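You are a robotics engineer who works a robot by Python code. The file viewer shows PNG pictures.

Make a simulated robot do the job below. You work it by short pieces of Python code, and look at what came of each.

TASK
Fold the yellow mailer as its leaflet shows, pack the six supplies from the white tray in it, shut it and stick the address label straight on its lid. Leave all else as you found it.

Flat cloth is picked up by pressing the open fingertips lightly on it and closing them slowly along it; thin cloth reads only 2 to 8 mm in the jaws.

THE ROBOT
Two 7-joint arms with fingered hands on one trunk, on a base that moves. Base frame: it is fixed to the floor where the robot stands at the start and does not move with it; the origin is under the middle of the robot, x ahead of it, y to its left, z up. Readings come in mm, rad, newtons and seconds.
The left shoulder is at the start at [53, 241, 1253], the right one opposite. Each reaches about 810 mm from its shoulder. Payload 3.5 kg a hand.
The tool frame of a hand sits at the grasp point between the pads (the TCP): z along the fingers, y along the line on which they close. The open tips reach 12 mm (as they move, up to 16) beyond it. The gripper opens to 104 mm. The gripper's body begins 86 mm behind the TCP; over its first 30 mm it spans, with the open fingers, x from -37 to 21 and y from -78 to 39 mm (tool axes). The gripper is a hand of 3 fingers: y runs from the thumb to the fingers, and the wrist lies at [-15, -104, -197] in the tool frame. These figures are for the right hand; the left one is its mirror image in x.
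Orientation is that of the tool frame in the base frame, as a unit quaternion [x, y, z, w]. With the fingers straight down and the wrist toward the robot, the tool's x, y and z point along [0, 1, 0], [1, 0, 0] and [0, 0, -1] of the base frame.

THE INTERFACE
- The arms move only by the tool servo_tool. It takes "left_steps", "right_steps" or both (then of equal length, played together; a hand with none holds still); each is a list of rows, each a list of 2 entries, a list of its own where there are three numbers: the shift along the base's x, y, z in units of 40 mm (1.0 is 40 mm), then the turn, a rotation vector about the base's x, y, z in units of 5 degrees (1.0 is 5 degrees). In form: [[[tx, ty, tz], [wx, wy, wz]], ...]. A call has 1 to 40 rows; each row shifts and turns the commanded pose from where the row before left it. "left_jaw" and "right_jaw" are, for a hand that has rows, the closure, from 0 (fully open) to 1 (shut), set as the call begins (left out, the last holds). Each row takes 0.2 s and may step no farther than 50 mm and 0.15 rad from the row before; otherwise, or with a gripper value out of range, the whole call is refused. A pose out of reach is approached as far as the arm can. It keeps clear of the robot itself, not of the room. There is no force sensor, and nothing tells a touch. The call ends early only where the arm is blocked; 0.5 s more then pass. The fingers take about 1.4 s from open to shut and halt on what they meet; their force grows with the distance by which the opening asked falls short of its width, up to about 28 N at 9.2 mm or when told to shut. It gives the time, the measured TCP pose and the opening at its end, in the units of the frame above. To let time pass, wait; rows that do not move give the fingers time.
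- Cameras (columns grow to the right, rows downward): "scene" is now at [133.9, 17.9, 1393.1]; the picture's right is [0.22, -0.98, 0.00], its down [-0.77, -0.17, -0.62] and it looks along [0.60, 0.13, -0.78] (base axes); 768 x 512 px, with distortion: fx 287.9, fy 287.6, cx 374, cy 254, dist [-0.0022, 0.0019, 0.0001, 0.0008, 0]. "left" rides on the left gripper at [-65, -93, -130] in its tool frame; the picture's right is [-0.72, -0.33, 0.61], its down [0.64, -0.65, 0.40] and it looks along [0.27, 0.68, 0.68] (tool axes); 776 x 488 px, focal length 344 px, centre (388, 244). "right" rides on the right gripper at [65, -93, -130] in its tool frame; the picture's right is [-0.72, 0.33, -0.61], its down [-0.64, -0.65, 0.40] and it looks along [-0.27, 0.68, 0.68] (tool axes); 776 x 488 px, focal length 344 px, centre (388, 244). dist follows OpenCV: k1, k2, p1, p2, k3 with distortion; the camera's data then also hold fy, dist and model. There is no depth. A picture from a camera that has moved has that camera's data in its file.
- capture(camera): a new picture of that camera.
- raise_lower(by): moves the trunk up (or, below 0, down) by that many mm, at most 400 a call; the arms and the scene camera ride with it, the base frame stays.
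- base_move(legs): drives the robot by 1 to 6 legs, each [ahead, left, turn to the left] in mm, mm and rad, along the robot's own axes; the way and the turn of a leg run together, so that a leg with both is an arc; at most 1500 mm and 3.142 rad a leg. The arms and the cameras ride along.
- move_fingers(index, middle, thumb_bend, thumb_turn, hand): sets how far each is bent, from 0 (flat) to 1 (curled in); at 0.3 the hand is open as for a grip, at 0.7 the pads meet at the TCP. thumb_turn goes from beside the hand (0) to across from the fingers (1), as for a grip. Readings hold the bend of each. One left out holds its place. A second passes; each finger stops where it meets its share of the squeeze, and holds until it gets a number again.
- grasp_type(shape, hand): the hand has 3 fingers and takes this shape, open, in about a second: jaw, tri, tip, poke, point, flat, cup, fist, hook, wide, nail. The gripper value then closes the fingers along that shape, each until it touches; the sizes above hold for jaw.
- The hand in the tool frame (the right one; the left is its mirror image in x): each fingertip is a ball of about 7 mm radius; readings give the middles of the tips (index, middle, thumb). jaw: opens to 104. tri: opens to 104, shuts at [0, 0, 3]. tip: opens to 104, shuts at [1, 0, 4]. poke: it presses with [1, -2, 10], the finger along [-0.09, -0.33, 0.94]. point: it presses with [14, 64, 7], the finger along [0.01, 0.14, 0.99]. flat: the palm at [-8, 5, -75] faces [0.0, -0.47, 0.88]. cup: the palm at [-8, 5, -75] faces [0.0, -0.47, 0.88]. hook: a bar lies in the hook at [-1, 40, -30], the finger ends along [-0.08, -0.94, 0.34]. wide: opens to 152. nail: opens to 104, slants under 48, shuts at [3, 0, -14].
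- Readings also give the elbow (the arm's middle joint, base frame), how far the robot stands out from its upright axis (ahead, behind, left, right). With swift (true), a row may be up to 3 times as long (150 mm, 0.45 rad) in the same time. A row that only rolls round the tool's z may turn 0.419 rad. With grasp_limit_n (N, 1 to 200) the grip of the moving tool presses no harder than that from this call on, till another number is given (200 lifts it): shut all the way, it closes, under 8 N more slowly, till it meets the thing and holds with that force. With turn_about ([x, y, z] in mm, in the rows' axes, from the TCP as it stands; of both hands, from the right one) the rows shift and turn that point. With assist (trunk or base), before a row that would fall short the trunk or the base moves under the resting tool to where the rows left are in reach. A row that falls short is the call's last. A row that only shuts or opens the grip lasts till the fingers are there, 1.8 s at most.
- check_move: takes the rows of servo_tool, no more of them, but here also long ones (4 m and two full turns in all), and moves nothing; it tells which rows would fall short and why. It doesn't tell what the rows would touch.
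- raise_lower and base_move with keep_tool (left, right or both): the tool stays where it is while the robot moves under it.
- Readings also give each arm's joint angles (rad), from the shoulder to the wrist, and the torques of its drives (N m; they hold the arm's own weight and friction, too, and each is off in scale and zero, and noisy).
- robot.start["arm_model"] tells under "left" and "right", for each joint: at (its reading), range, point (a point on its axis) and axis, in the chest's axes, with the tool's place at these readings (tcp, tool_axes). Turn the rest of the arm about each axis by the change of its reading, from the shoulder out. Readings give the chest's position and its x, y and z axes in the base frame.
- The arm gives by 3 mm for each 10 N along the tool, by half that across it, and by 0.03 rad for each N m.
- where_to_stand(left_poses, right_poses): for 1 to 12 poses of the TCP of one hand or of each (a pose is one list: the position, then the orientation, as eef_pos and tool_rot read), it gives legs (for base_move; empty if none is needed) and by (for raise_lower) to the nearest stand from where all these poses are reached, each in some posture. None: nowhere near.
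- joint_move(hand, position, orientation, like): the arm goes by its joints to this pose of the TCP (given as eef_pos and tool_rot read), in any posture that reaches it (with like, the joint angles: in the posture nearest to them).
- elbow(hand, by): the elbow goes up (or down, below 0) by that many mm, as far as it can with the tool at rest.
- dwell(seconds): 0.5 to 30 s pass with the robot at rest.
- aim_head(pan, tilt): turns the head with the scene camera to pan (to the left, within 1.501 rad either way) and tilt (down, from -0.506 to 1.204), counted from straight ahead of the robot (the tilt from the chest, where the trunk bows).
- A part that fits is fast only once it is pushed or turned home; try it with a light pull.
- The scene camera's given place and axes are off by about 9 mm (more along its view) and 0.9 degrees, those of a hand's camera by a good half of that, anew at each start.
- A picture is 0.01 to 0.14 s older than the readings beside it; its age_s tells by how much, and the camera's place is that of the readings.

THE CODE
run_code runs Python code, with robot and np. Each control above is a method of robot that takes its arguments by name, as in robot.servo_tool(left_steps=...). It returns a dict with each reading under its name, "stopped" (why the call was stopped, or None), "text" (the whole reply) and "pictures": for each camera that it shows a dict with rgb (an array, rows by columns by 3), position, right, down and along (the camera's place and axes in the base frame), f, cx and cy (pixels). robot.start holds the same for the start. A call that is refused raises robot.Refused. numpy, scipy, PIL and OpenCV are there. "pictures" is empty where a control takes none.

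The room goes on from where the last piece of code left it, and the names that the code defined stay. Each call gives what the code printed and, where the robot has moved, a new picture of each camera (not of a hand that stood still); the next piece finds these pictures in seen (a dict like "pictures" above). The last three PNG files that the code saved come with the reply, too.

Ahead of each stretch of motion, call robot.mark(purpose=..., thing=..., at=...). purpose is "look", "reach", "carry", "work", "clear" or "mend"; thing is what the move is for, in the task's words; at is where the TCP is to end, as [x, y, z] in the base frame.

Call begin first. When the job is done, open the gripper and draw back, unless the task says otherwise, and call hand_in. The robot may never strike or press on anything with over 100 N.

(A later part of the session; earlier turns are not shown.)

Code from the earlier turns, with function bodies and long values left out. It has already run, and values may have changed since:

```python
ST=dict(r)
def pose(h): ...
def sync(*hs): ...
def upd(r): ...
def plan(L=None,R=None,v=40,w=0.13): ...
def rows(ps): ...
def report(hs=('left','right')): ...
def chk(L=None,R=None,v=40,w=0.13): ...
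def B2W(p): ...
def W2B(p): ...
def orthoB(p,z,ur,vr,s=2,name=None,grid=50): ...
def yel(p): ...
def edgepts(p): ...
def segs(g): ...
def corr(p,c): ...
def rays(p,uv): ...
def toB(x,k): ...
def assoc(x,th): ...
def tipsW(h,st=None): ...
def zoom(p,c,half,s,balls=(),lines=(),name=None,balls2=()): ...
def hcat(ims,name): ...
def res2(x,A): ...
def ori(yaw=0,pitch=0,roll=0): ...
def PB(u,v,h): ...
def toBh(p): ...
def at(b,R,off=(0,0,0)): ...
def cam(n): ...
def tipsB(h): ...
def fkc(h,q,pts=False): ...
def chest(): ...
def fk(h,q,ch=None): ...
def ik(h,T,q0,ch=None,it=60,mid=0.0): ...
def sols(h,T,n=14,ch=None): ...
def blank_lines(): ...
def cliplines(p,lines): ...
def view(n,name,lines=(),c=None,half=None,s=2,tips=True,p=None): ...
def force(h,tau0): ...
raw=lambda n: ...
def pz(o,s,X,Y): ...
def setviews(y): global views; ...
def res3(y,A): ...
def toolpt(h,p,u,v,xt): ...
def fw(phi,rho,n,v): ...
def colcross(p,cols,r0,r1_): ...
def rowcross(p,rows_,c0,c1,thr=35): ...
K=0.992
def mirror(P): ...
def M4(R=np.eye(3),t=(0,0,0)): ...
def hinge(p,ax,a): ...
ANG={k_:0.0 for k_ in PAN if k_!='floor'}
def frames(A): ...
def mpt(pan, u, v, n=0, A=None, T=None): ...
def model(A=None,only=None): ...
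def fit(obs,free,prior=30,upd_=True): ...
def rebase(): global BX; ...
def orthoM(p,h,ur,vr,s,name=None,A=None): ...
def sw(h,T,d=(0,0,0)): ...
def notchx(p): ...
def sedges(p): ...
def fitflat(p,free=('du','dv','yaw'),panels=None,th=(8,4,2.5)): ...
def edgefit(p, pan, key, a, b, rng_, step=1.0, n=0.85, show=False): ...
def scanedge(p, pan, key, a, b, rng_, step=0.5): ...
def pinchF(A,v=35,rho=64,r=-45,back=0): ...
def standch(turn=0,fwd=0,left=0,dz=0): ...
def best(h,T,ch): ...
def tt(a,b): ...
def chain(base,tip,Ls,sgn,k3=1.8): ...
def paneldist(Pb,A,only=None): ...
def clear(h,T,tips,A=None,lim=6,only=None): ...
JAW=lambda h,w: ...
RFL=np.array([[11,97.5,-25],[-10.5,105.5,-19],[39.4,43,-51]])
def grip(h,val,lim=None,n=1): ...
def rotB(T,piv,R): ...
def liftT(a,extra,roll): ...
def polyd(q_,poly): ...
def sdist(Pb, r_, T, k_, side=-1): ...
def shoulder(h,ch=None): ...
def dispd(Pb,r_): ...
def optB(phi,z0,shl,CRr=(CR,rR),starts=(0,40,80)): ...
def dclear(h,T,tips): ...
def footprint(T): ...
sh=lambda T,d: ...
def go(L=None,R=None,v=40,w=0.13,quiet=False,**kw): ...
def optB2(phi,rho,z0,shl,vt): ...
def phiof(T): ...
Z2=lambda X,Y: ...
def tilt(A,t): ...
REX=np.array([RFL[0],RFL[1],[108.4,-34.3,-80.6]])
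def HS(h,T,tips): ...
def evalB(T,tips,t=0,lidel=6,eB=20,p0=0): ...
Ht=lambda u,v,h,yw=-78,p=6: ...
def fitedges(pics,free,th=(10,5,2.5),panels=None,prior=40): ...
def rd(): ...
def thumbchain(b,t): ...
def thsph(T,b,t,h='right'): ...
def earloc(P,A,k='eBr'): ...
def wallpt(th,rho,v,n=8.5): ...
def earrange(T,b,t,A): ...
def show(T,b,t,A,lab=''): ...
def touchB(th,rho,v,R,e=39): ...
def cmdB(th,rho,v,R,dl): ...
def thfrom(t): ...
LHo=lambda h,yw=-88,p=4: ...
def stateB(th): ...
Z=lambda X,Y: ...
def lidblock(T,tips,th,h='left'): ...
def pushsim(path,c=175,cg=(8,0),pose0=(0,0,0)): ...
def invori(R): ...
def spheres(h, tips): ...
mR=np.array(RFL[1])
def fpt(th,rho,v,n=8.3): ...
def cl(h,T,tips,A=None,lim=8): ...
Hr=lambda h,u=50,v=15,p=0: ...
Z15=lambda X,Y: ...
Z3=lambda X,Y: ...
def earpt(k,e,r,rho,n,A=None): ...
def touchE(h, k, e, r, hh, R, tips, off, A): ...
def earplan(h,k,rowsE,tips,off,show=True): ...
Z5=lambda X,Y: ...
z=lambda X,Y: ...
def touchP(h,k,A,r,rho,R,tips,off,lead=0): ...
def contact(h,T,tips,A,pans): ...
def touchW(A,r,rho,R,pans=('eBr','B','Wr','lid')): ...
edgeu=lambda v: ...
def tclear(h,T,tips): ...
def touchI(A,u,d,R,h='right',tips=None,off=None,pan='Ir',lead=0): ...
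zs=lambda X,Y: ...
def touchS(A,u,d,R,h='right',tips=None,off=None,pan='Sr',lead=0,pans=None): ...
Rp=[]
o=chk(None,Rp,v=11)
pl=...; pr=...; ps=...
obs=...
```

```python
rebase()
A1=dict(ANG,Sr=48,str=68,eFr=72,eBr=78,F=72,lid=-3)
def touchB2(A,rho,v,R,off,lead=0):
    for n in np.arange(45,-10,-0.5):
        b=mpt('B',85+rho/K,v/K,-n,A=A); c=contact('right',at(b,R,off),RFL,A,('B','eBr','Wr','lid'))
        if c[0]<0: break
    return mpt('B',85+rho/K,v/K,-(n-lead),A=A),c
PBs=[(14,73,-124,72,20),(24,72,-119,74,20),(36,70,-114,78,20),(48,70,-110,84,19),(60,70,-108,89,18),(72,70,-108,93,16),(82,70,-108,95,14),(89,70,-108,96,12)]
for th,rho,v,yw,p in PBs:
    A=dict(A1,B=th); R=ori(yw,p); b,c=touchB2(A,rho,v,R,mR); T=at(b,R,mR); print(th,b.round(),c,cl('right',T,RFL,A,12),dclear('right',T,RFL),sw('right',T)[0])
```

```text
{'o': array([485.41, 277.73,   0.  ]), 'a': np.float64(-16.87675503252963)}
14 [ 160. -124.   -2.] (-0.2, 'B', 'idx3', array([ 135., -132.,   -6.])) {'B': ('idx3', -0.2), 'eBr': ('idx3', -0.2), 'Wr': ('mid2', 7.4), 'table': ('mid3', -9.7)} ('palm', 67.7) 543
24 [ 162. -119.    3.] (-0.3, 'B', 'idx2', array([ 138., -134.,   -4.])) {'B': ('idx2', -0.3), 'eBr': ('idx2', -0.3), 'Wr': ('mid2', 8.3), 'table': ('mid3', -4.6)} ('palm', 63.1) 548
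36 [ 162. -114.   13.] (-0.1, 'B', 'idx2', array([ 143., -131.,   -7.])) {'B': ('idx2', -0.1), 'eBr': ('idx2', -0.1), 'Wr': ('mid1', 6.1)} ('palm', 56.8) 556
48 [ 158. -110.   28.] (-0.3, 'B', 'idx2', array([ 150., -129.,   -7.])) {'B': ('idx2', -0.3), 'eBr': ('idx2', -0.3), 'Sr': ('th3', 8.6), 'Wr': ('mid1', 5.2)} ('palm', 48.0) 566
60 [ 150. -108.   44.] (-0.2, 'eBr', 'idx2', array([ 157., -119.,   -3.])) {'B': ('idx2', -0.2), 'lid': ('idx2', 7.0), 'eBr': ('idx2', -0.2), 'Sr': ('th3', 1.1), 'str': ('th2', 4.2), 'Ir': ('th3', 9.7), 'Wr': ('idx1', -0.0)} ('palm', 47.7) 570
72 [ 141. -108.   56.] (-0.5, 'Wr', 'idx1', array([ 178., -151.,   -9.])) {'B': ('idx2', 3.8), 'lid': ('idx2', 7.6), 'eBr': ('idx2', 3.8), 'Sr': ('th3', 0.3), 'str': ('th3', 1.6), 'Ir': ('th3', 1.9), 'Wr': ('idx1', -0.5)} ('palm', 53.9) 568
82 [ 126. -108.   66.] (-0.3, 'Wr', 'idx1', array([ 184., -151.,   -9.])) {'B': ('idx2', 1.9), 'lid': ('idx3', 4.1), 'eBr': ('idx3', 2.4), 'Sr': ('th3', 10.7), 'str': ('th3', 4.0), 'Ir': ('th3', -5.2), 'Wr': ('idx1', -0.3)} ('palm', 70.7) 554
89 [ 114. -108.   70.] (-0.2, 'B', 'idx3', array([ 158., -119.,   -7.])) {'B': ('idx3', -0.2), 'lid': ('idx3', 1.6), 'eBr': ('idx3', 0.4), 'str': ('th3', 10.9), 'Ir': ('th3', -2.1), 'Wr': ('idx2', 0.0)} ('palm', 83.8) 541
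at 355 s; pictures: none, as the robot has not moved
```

```python
def touchB2(A,rho,v,R,off,lead=0,tips=REX):
    for n in np.arange(45,-10,-0.5):
        b=mpt('B',85+rho/K,v/K,-n,A=A); c=contact('right',at(b,R,off),tips,A,('B','eBr','Wr','lid'))
        if c[0]<0: break
    return mpt('B',85+rho/K,v/K,-(n-lead),A=A),c
PBs=[(20,80,-124,78,21),(30,79,-119,80,21),(40,78,-114,83,20),(50,76,-110,87,19),(61,73,-107,91,18),(72,70,-105,94,17),(82,68,-103,96,16),(89,67,-102,97,15)]
WB=[]
for th,rho,v,yw,p in PBs:
    A=dict(A1,B=th); R=ori(yw,p); b,c=touchB2(A,rho,v,R,mR); T=at(b,R,mR); WB.append(T); print(th,b.round(),c,cl('right',T,REX,A,12),dclear('right',T,REX),sw('right',T)[0])
pre=[at((25,-205,52),ori(88,12),mR),at((110,-215,45),ori(82,17),mR),at((162,-165,18),ori(78,21),mR),at((163,-140,8.5),ori(78,21),mR),at((163,-127,8.5),ori(78,21),mR)]
for T in pre: print(cl('right',T,REX,A1,12),dclear('right',T,REX),sw('right',T)[0])
```

```text
20 [ 166. -124.   10.] (-0.4, 'Wr', 'mid2', array([ 167., -136.,   -6.])) {'B': ('idx3', -0.0), 'lid': ('mid3', 8.7), 'eBr': ('idx3', -0.0), 'Wr': ('mid2', -0.4)} ('palm', 51.3) 567
30 [ 166. -119.   17.] (-0.2, 'eBr', 'idx3', array([ 147., -121.,   -4.])) {'B': ('idx3', -0.2), 'lid': ('mid2', 10.3), 'eBr': ('idx3', -0.2), 'Wr': ('mid2', 0.5)} ('palm', 48.4) 570
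40 [ 166. -114.   25.] (-0.3, 'B', 'idx2', array([ 154., -133.,   -5.])) {'B': ('idx2', -0.3), 'lid': ('idx2', 11.0), 'eBr': ('idx2', -0.3), 'Wr': ('mid1', -0.2)} ('palm', 42.6) 574
50 [ 160. -110.   36.] (-0.2, 'eBr', 'idx2', array([ 158., -120.,   -4.])) {'B': ('idx2', -0.2), 'lid': ('idx2', 7.4), 'eBr': ('idx2', -0.2), 'Wr': ('idx2', 2.1)} ('palm', 39.9) 577
61 [ 155. -107.   45.] (-0.2, 'Wr', 'idx1', array([ 173., -151.,   -7.])) {'B': ('idx2', 4.9), 'lid': ('idx2', 8.6), 'eBr': ('idx2', 4.9), 'Wr': ('idx1', -0.2)} ('palm', 39.4) 580
72 [ 141. -105.   56.] (-0.2, 'Wr', 'idx1', array([ 178., -149.,   -9.])) {'B': ('idx2', 3.5), 'lid': ('idx2', 6.3), 'eBr': ('idx2', 3.5), 'Wr': ('idx1', -0.2)} ('palm', 51.0) 573
82 [ 124. -103.   64.] (-0.2, 'Wr', 'idx1', array([ 181., -147.,   -9.])) {'B': ('idx2', 0.7), 'lid': ('idx2', 2.8), 'eBr': ('idx2', 1.1), 'Wr': ('idx1', -0.2)} ('palm', 65.9) 560
89 [ 113. -102.   67.] (-0.4, 'B', 'idx3', array([ 155., -114.,   -7.])) {'B': ('idx3', -0.4), 'lid': ('idx3', 1.2), 'eBr': ('idx2', 1.2), 'Ir': ('idx1', 9.3), 'Wr': ('idx2', 0.1)} ('palm', 76.5) 550
{} ('mid1', 180.0) 482
{} ('mid2', 96.8) 548
{} ('mid1', 54.9) 574
{'B': ('mid3', 7.6), 'eBr': ('mid3', 7.6), 'Wr': ('mid3', 4.6), 'table': ('mid3', 1.2)} ('palm', 54.2) 570
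{'B': ('idx3', -3.0), 'lid': ('mid3', 4.3), 'eBr': ('idx3', -3.0), 'Wr': ('mid3', -0.6), 'table': ('mid3', 1.2)} ('palm', 54.1) 566
at 355 s; pictures: none, as the robot has not moved
```

```python
pre=[at((15,-175,52),ori(89,11),mR),at((40,-215,50),ori(87,13),mR),at((115,-215,42),ori(80,17),mR),at((162,-168,18),ori(75,20),mR),at((163,-143,9),ori(74,20),mR)]
o=chk(None,pre+[at((163,-130,8.5),ori(74,20),mR)]+WB,v=30)
if 'every row' in o['text']:
    robot.mark(purpose='reach',thing='back wall of the mailer',at=pre[-1][0].tolist())
    go(None,pre[:2],v=22,quiet=True)
    upd(robot.move_fingers(thumb_bend=0.1,thumb_turn=0.0,hand='right'))
    go(None,pre[2:],v=[38,32,18])
    print(tipsB('left'),tipsB('right'),ST['right_bend'])
    ANG.update(A1)
    ps=view('scene','s.png',model(),c=(400,260),half=(200,120),s=3.8)
    pl=view('left','l.png',model()); pr=view('right','r.png',model())
```

```text
every row is in reach
right fingertips at the last pose, as now bent (base frame): [[539.0, 141.0, 891.0], [556.0, 143.0, 878.0], [502.0, 87.0, 901.0]]
right [538.8  19.8 775. ] err [-2.  -1.7 -1.8] rot err [-0.6 -0.2  0. ] w 164.5 q [0.77, 0.539, -0.435, 0.831, 1.702, -1.312, -1.641]
[[ 20.5  35.5   8.3]
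 [ 42.6  27.9   7.4]
 [ 37.5 198.   53.2]] [[ 137.  -149.     8.1]
 [ 162.  -145.5    7.2]
 [   2.7 -266.8   20.1]] [0.0, 0.0, 0.15, 0.0]
at 360 s; pictures: scene, right, left, s.png, l.png, r.png
```

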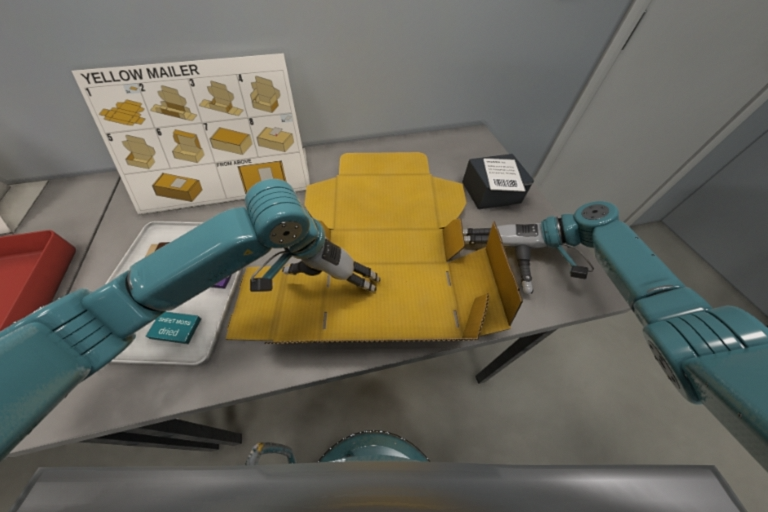

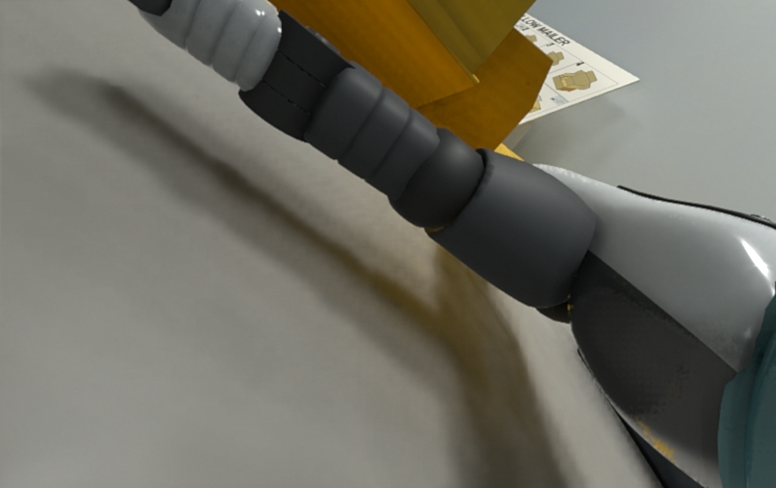

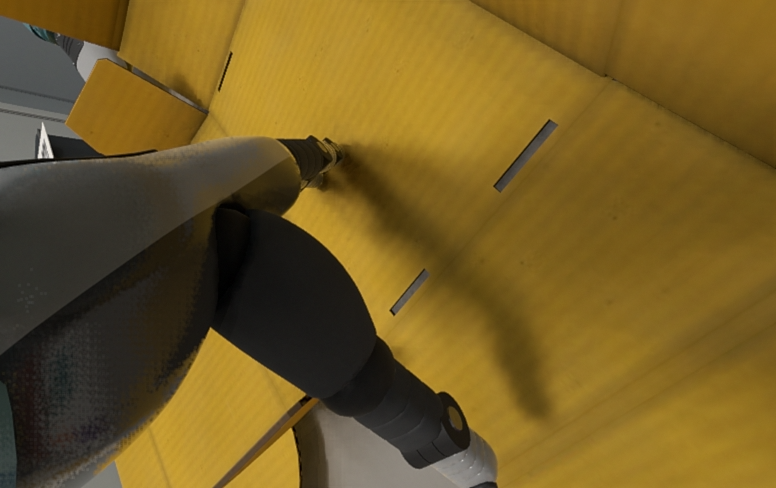

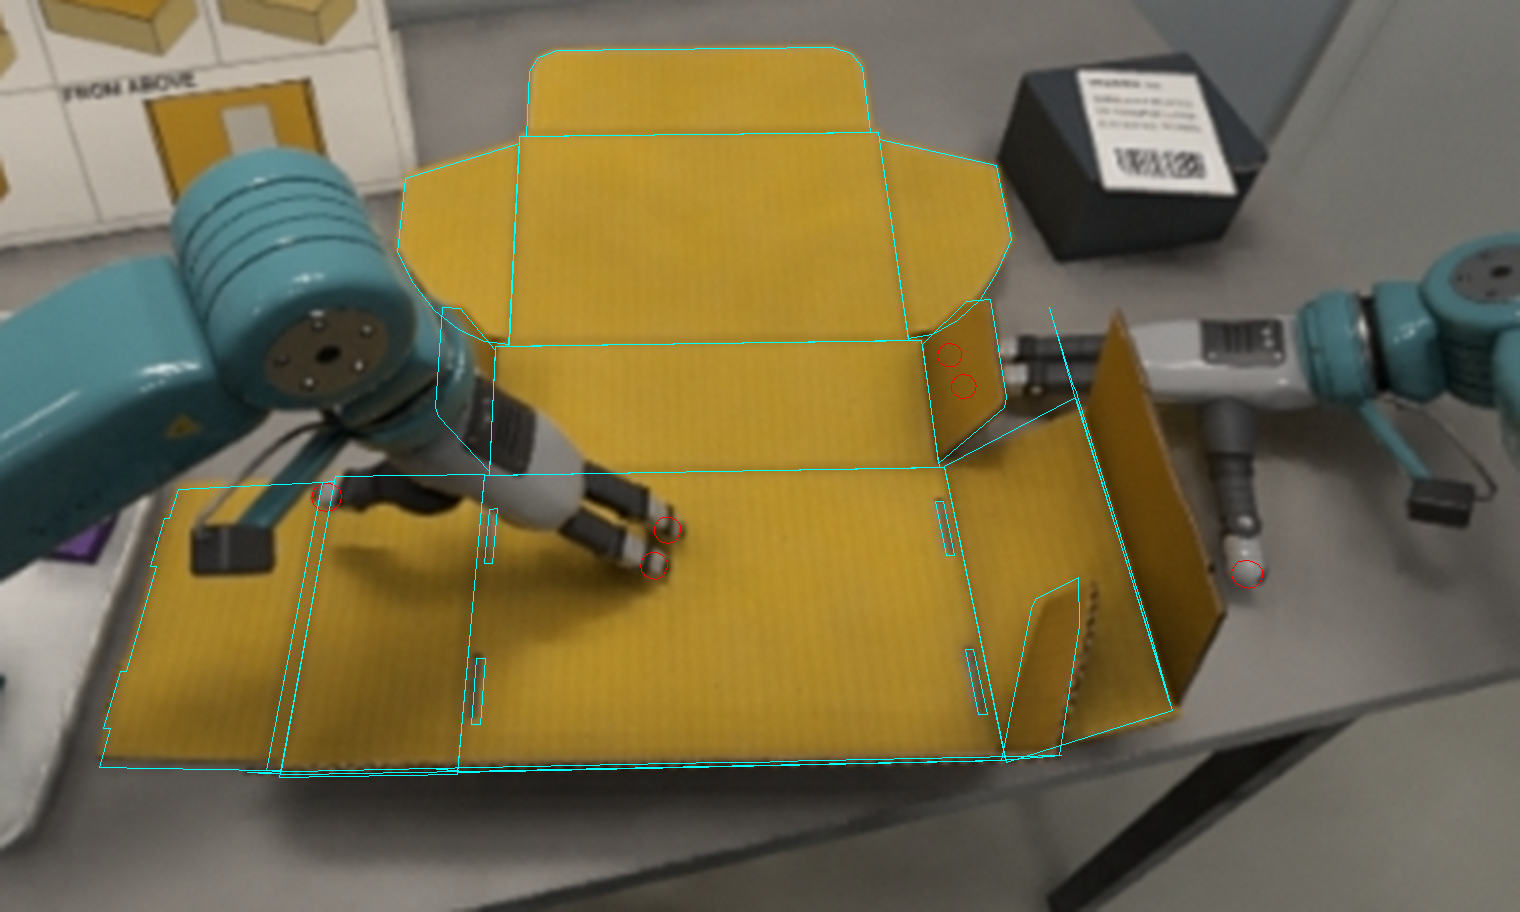

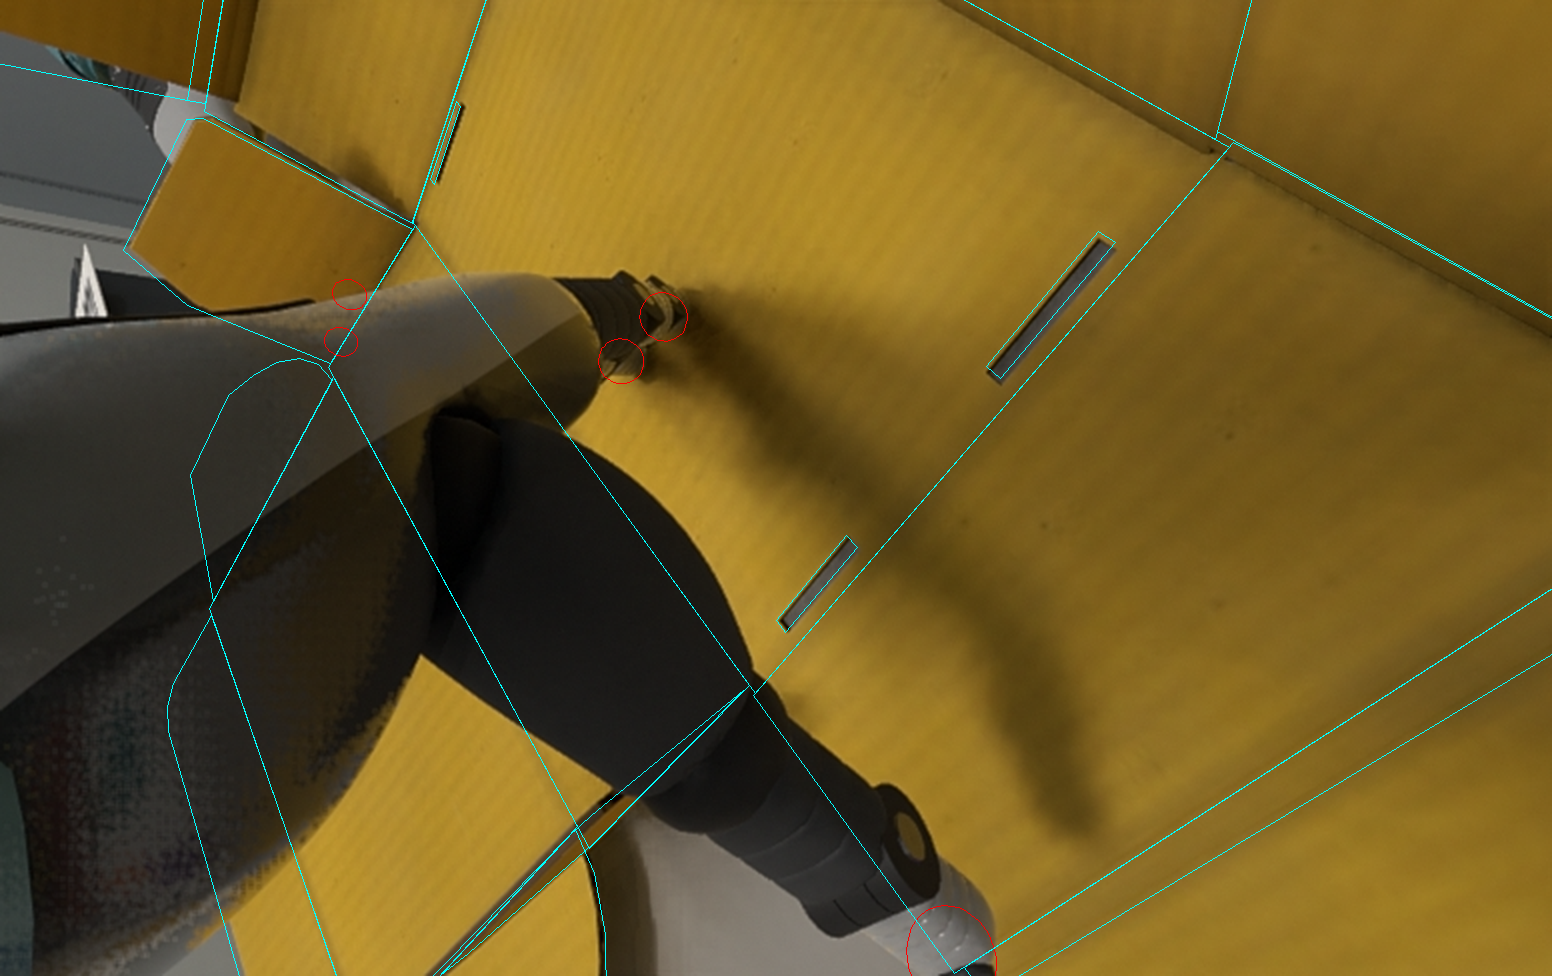

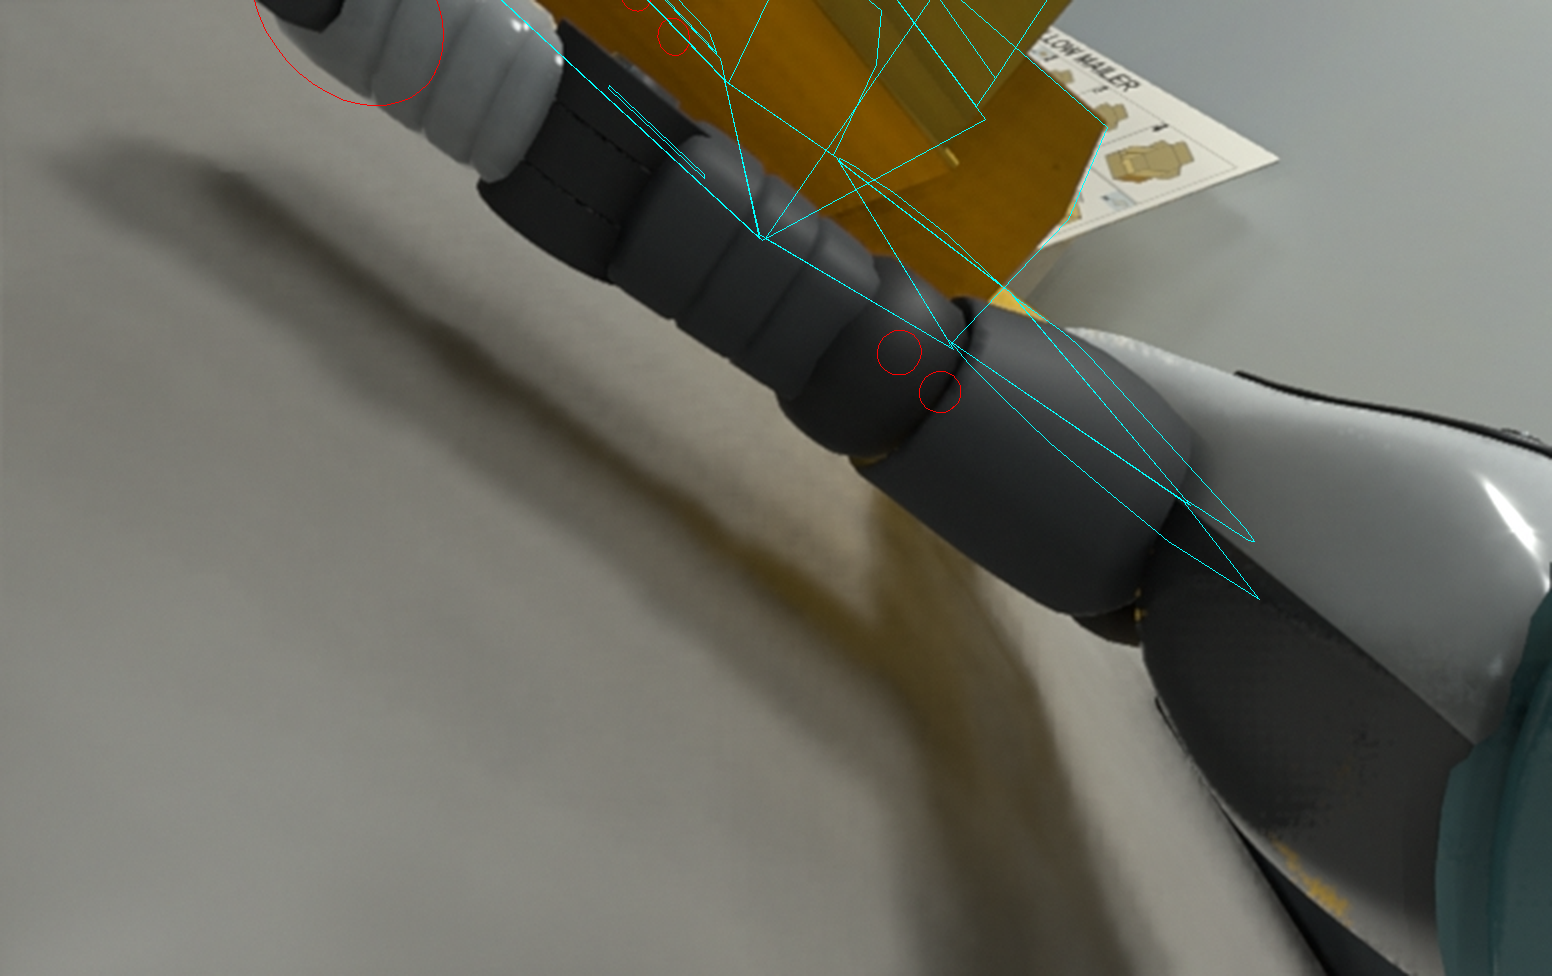

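```python
ANG.update(Sr=36,str=63,eFr=68)
Rp=[at((164,-130,9.5),ori(74,20),mR)]+WB
o=chk(None,Rp,v=8)
if 'every row' in o['text']:
    robot.mark(purpose='work',thing='back wall of the mailer',at=Rp[-1][0].tolist())
    go(None,Rp,v=8)
    print(tipsB('left'),tipsB('right'),ST['right_bend'])
    ANG.update(B=88)
    ps=view('scene','s.png',model(),c=(400,220),half=(200,150),s=3.4)
    pl=view('left','l.png',model()); pr=view('right','r.png',model())
```

```text
every row is in reach
right fingertips at the last pose, as now bent (base frame): [[539.0, 141.0, 891.0], [564.0, 148.0, 888.0], [419.0, 11.0, 917.0]]
right [536.   52.6 844.6] err [-1.4 -0.8  1.2] rot err [-0.7  0.2 -0.3] w 160.7 q [0.976, 0.515, -0.586, 0.881, 1.651, -1.614, -1.637]
[[ 12.   35.2   5.9]
 [ 36.3  18.8   6.1]
 [ 38.3 198.7  51. ]] [[  83.  -115.7   74.2]
 [ 113.3 -100.5   68.2]
 [  13.  -275.4   97.8]] [0.0, 0.0, 0.12, 0.0]
at 366 s; pictures: scene, right, s.png, l.png, r.png
```

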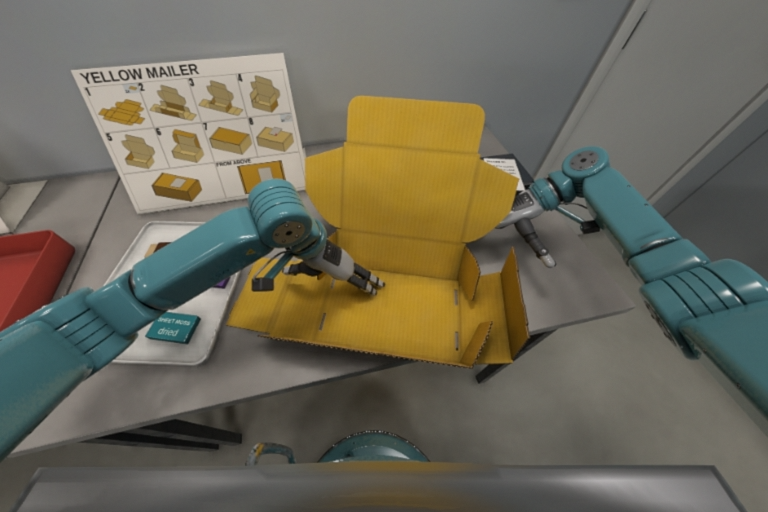

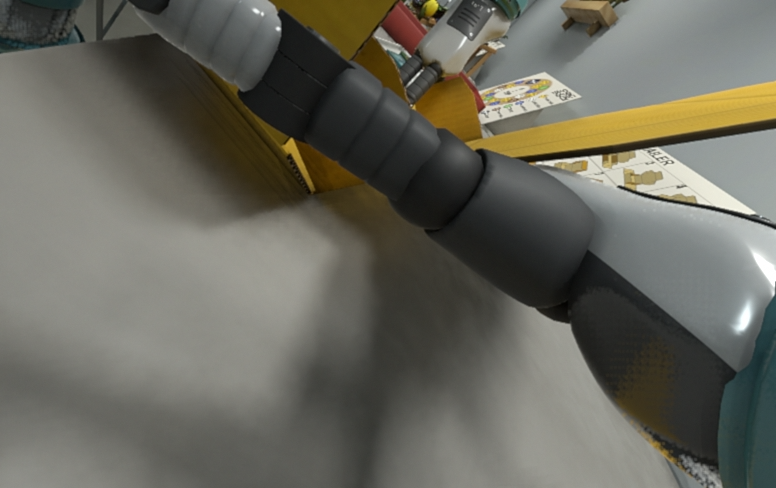

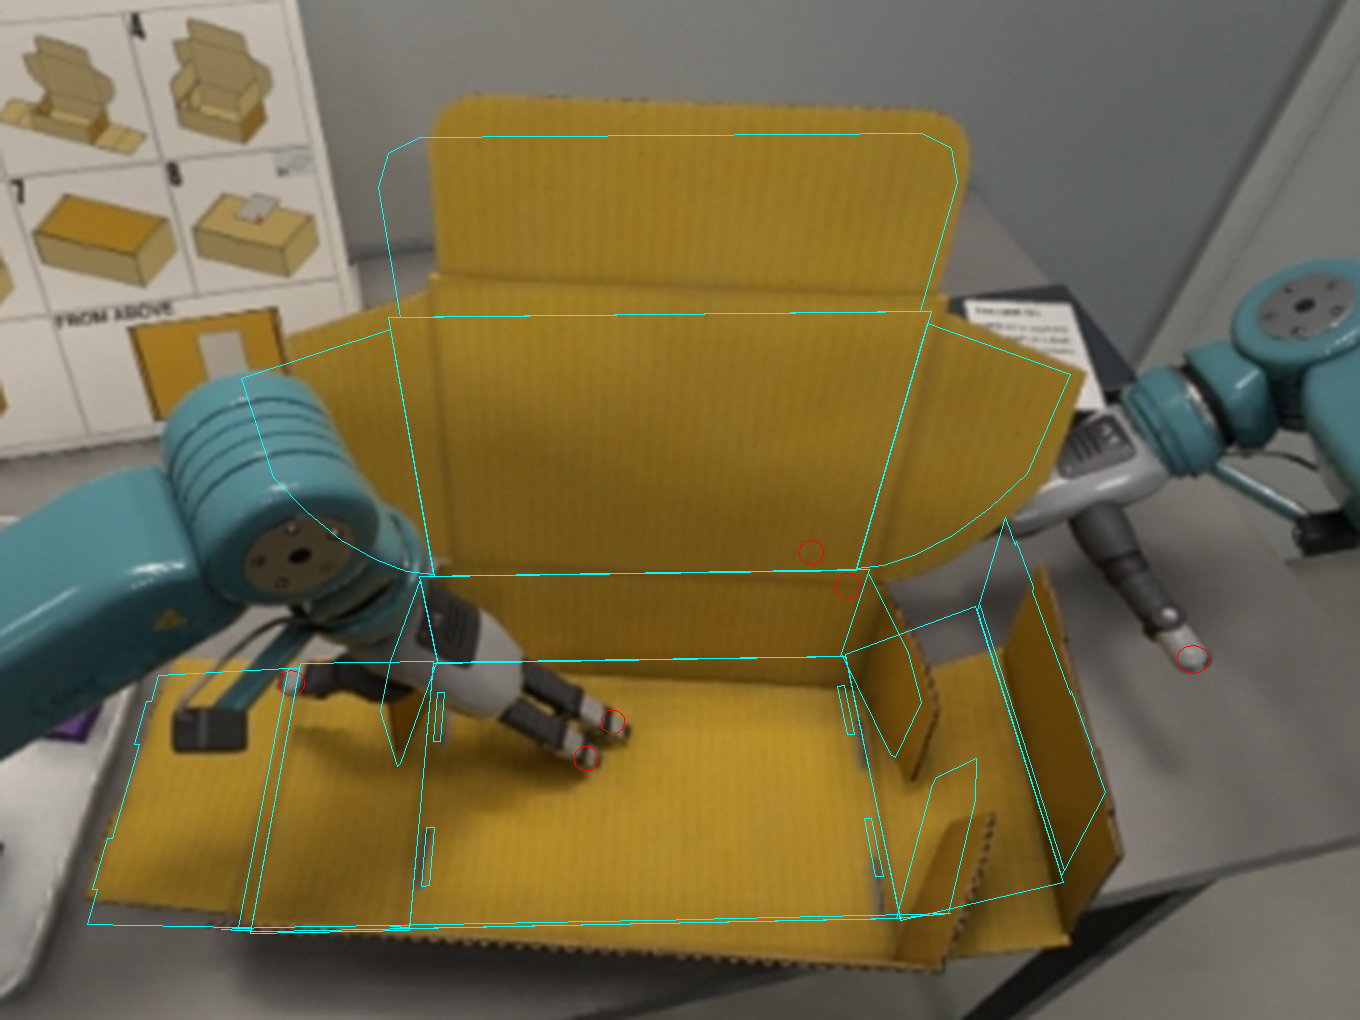

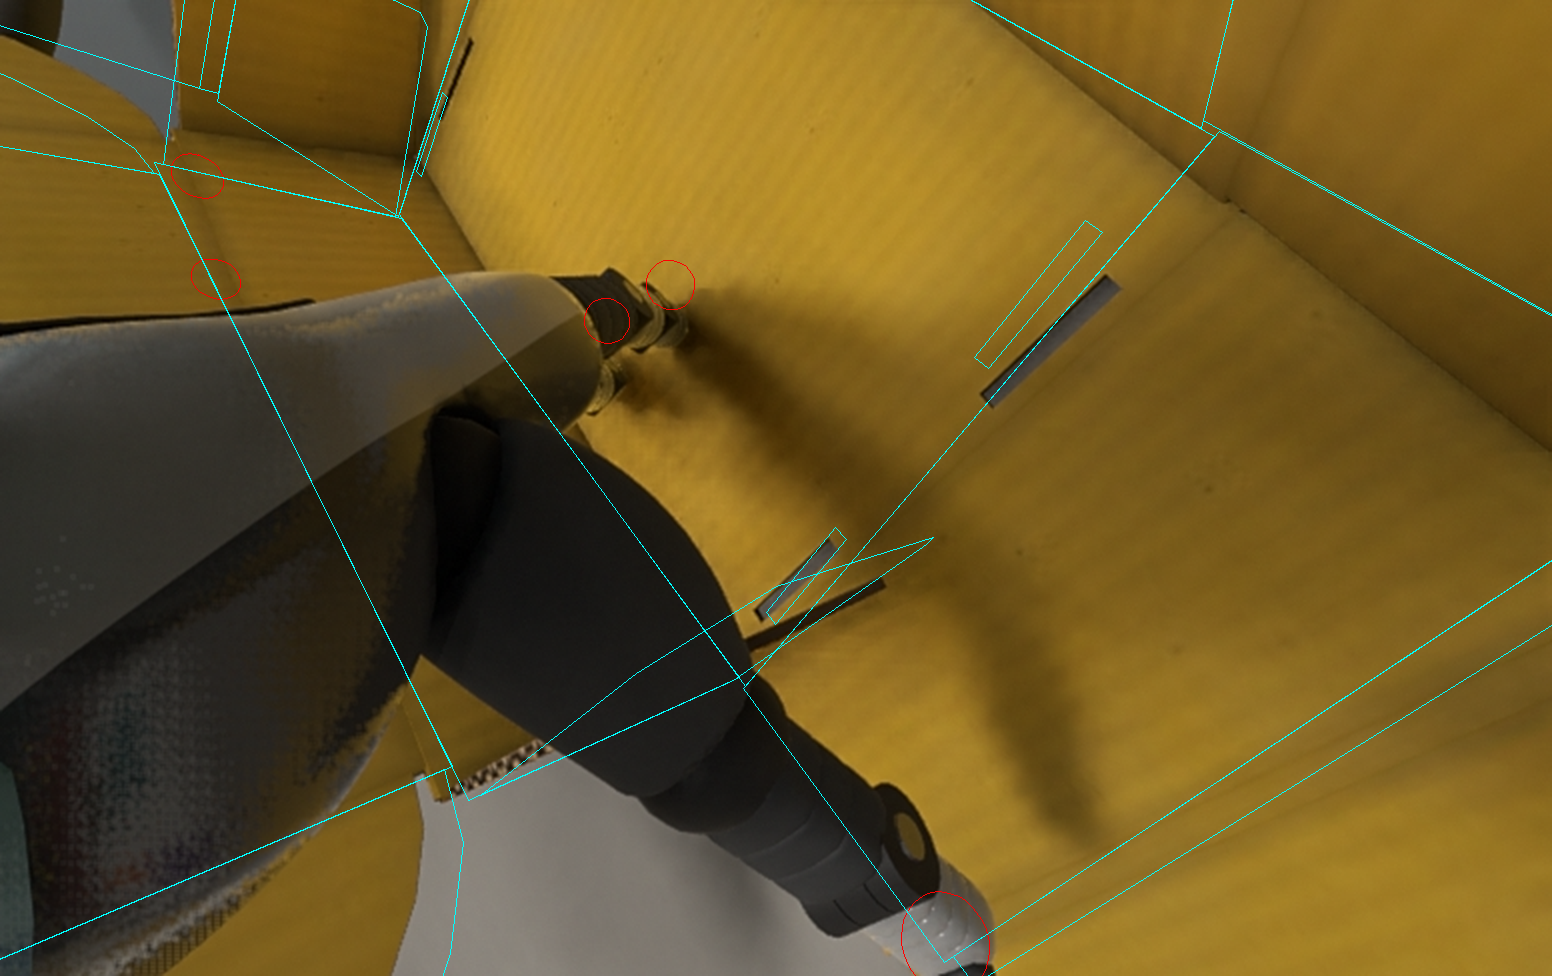

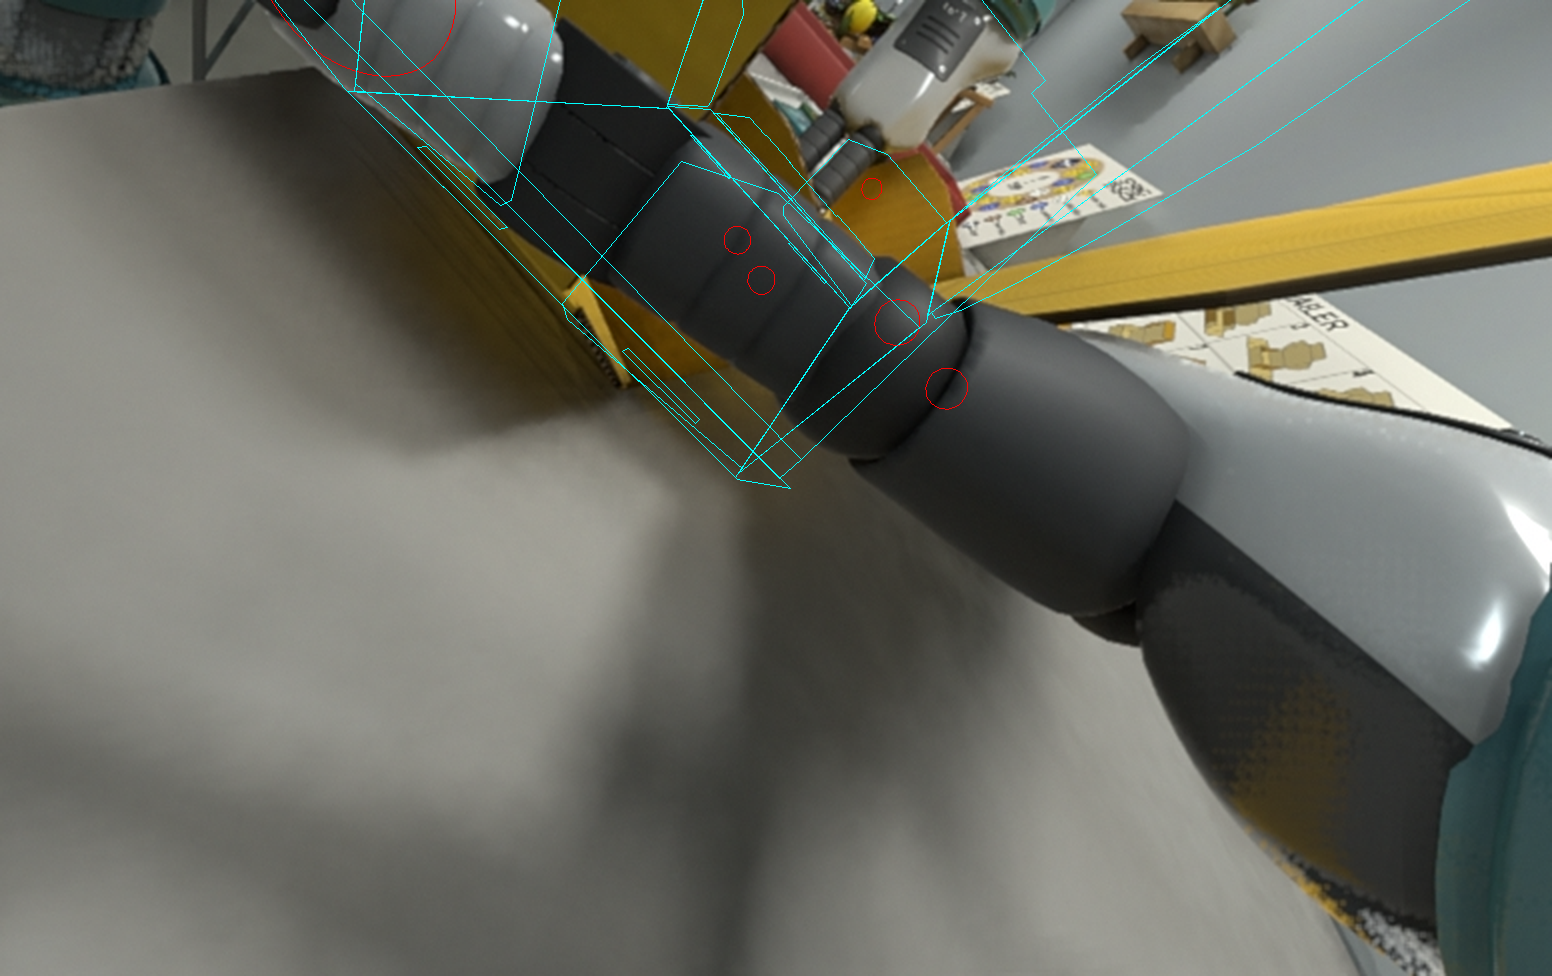

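```python
zs=lambda X,Y:pz((200,70),3.4,X,Y)
obs=[(pl,z(1105,274),('floor',-62,122)),(pl,z(1122,286),('floor',-62,126.3)),(pl,z(993,408),('floor',-27.5,126.3)),(pl,z(760,621),('floor',62,126.3)),(pl,z(471,40),('floor',27.5,-124)),(pl,z(441,118),('floor',62,-124)),(pl,z(173,132),('B',168,-128)),(pl,z(884,584),('eBl',91,208)),(pl,z(440,798),('eBl',165.5,128)),
(ps,zs(1123,857),('Ir',-79,-302)),(ps,zs(1043,565),('Ir',79,-302)),(ps,zs(1070,945),('Sr',-86,-215)),(ps,zs(944,970),('eFr',-165.5,-128)),(ps,zs(993,815),('eFr',-149,-208)),(ps,zs(914,780),('eBr',91,-208)),(ps,zs(938,712),('eBr',149,-208)),(ps,zs(947,297),('lid',332,-120)),(ps,zs(430,275),('lid',332,120)),(ps,zs(1084,373),('Wr',300,-193.5)),(ps,zs(96,901),('Il',-79,302))]
ANG.update(yaw=-6,B=74,du=-12)
fit(obs,['du','dv','yaw','Sr','str','F','eFr','eBr','eBl','B','lid'],prior=100)
view('scene','s.png',model(),c=(400,220),half=(200,150),s=3.4,p=ps)
print(ST['left_bend'],toBh(pose('left')[0]),invori(pose('left')[1]))
tl=np.array(ST['left_fingertips']); tl[2]=[ST['left_bend'][2],1,np.nan]
for th in(66,70,74,78,82,86,90): print(th,contact('left',pose('left'),tl,dict(ANG,B=th),('eBl','Wl')))
view('left','l.png',model(),c=(330,320),half=(160,110),s=4.5,p=pl)
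```

```text
{'du': -8.8, 'dv': 3.5, 'yaw': -6.5, 'Sr': 34.7, 'str': 58.8, 'F': 70.8, 'eFr': 61.9, 'eBr': 74.2, 'eBl': 77.8, 'B': 77.8, 'lid': -2.3} res [1.7 0.7 1.5 1.2 1.6 2.6 6.6 0.3 2.6 1.3 1.6 4.7 6.2 1.1 0.5 0.8 0.9 1.7 0.9 6.7]
[0.0, 0.0, 0.28, 0.98] [ 38.37 137.    22.6 ] (np.float64(-90.0), np.float64(-23.3), np.float64(15.1))
66 (11.4, 'eBl', 'th1', array([138., 231.,  -6.]))
70 (7.9, 'eBl', 'th1', array([145., 227.,  -7.]))
74 (4.7, 'eBl', 'th1', array([152., 222.,  -7.]))
78 (3.9, 'eBl', 'th1', array([158., 218.,  -9.]))
82 (6.1, 'eBl', 'th1', array([164., 212., -10.]))
86 (8.5, 'eBl', 'th1', array([169., 207., -11.]))
90 (10.6, 'eBl', 'th1', array([174., 201., -12.]))
at 366 s; pictures: s.png, l.png
```

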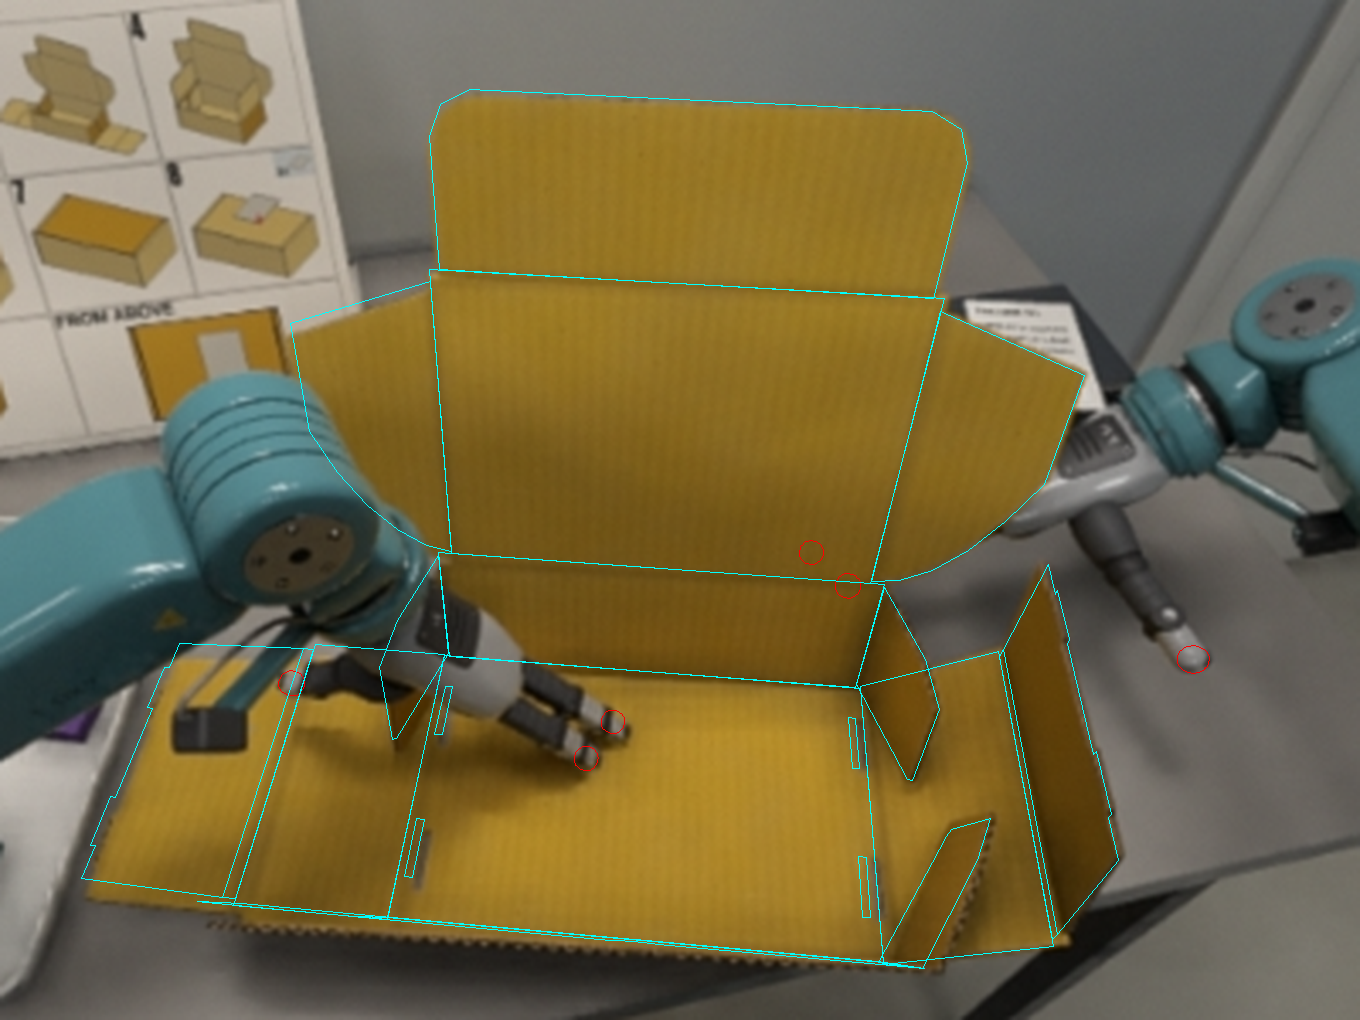

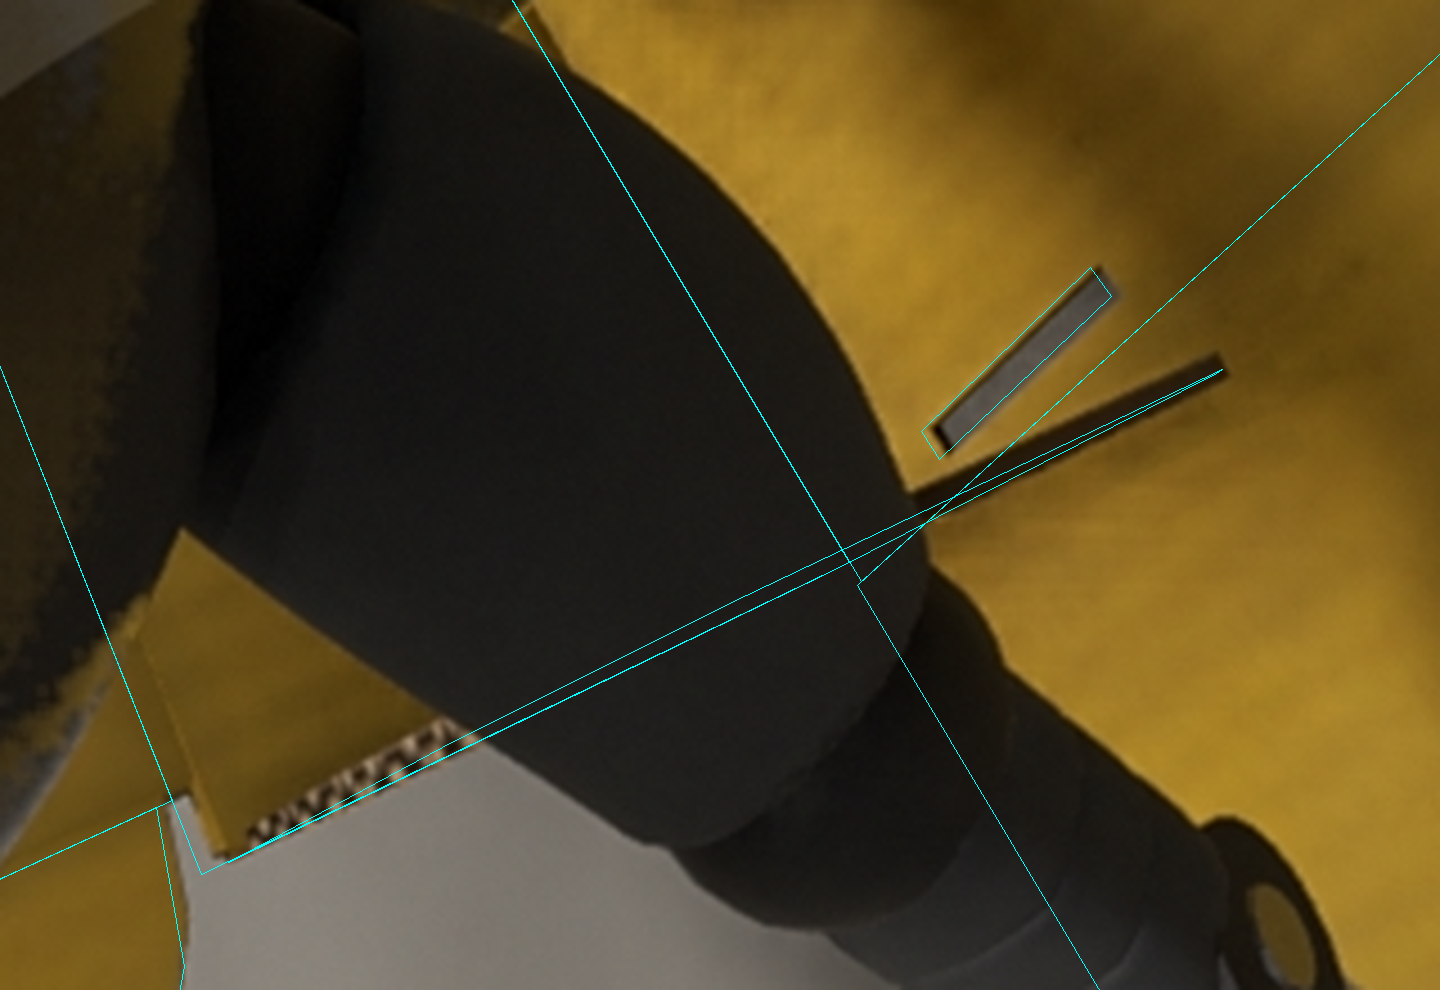

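```python
pr=cam('right'); ps=cam('scene'); pl=cam('left')
view('right','r.png',[],c=(455,80),half=(70,70),s=8,p=pr,tips=False)
view('right','a.png',model(only=['eBl','B']),c=(455,80),half=(70,70),s=8,p=pr)
view('scene','s.png',model(),c=(330,270),half=(80,60),s=8,p=ps)
```

```text
at 366 s; pictures: r.png, a.png, s.png
```

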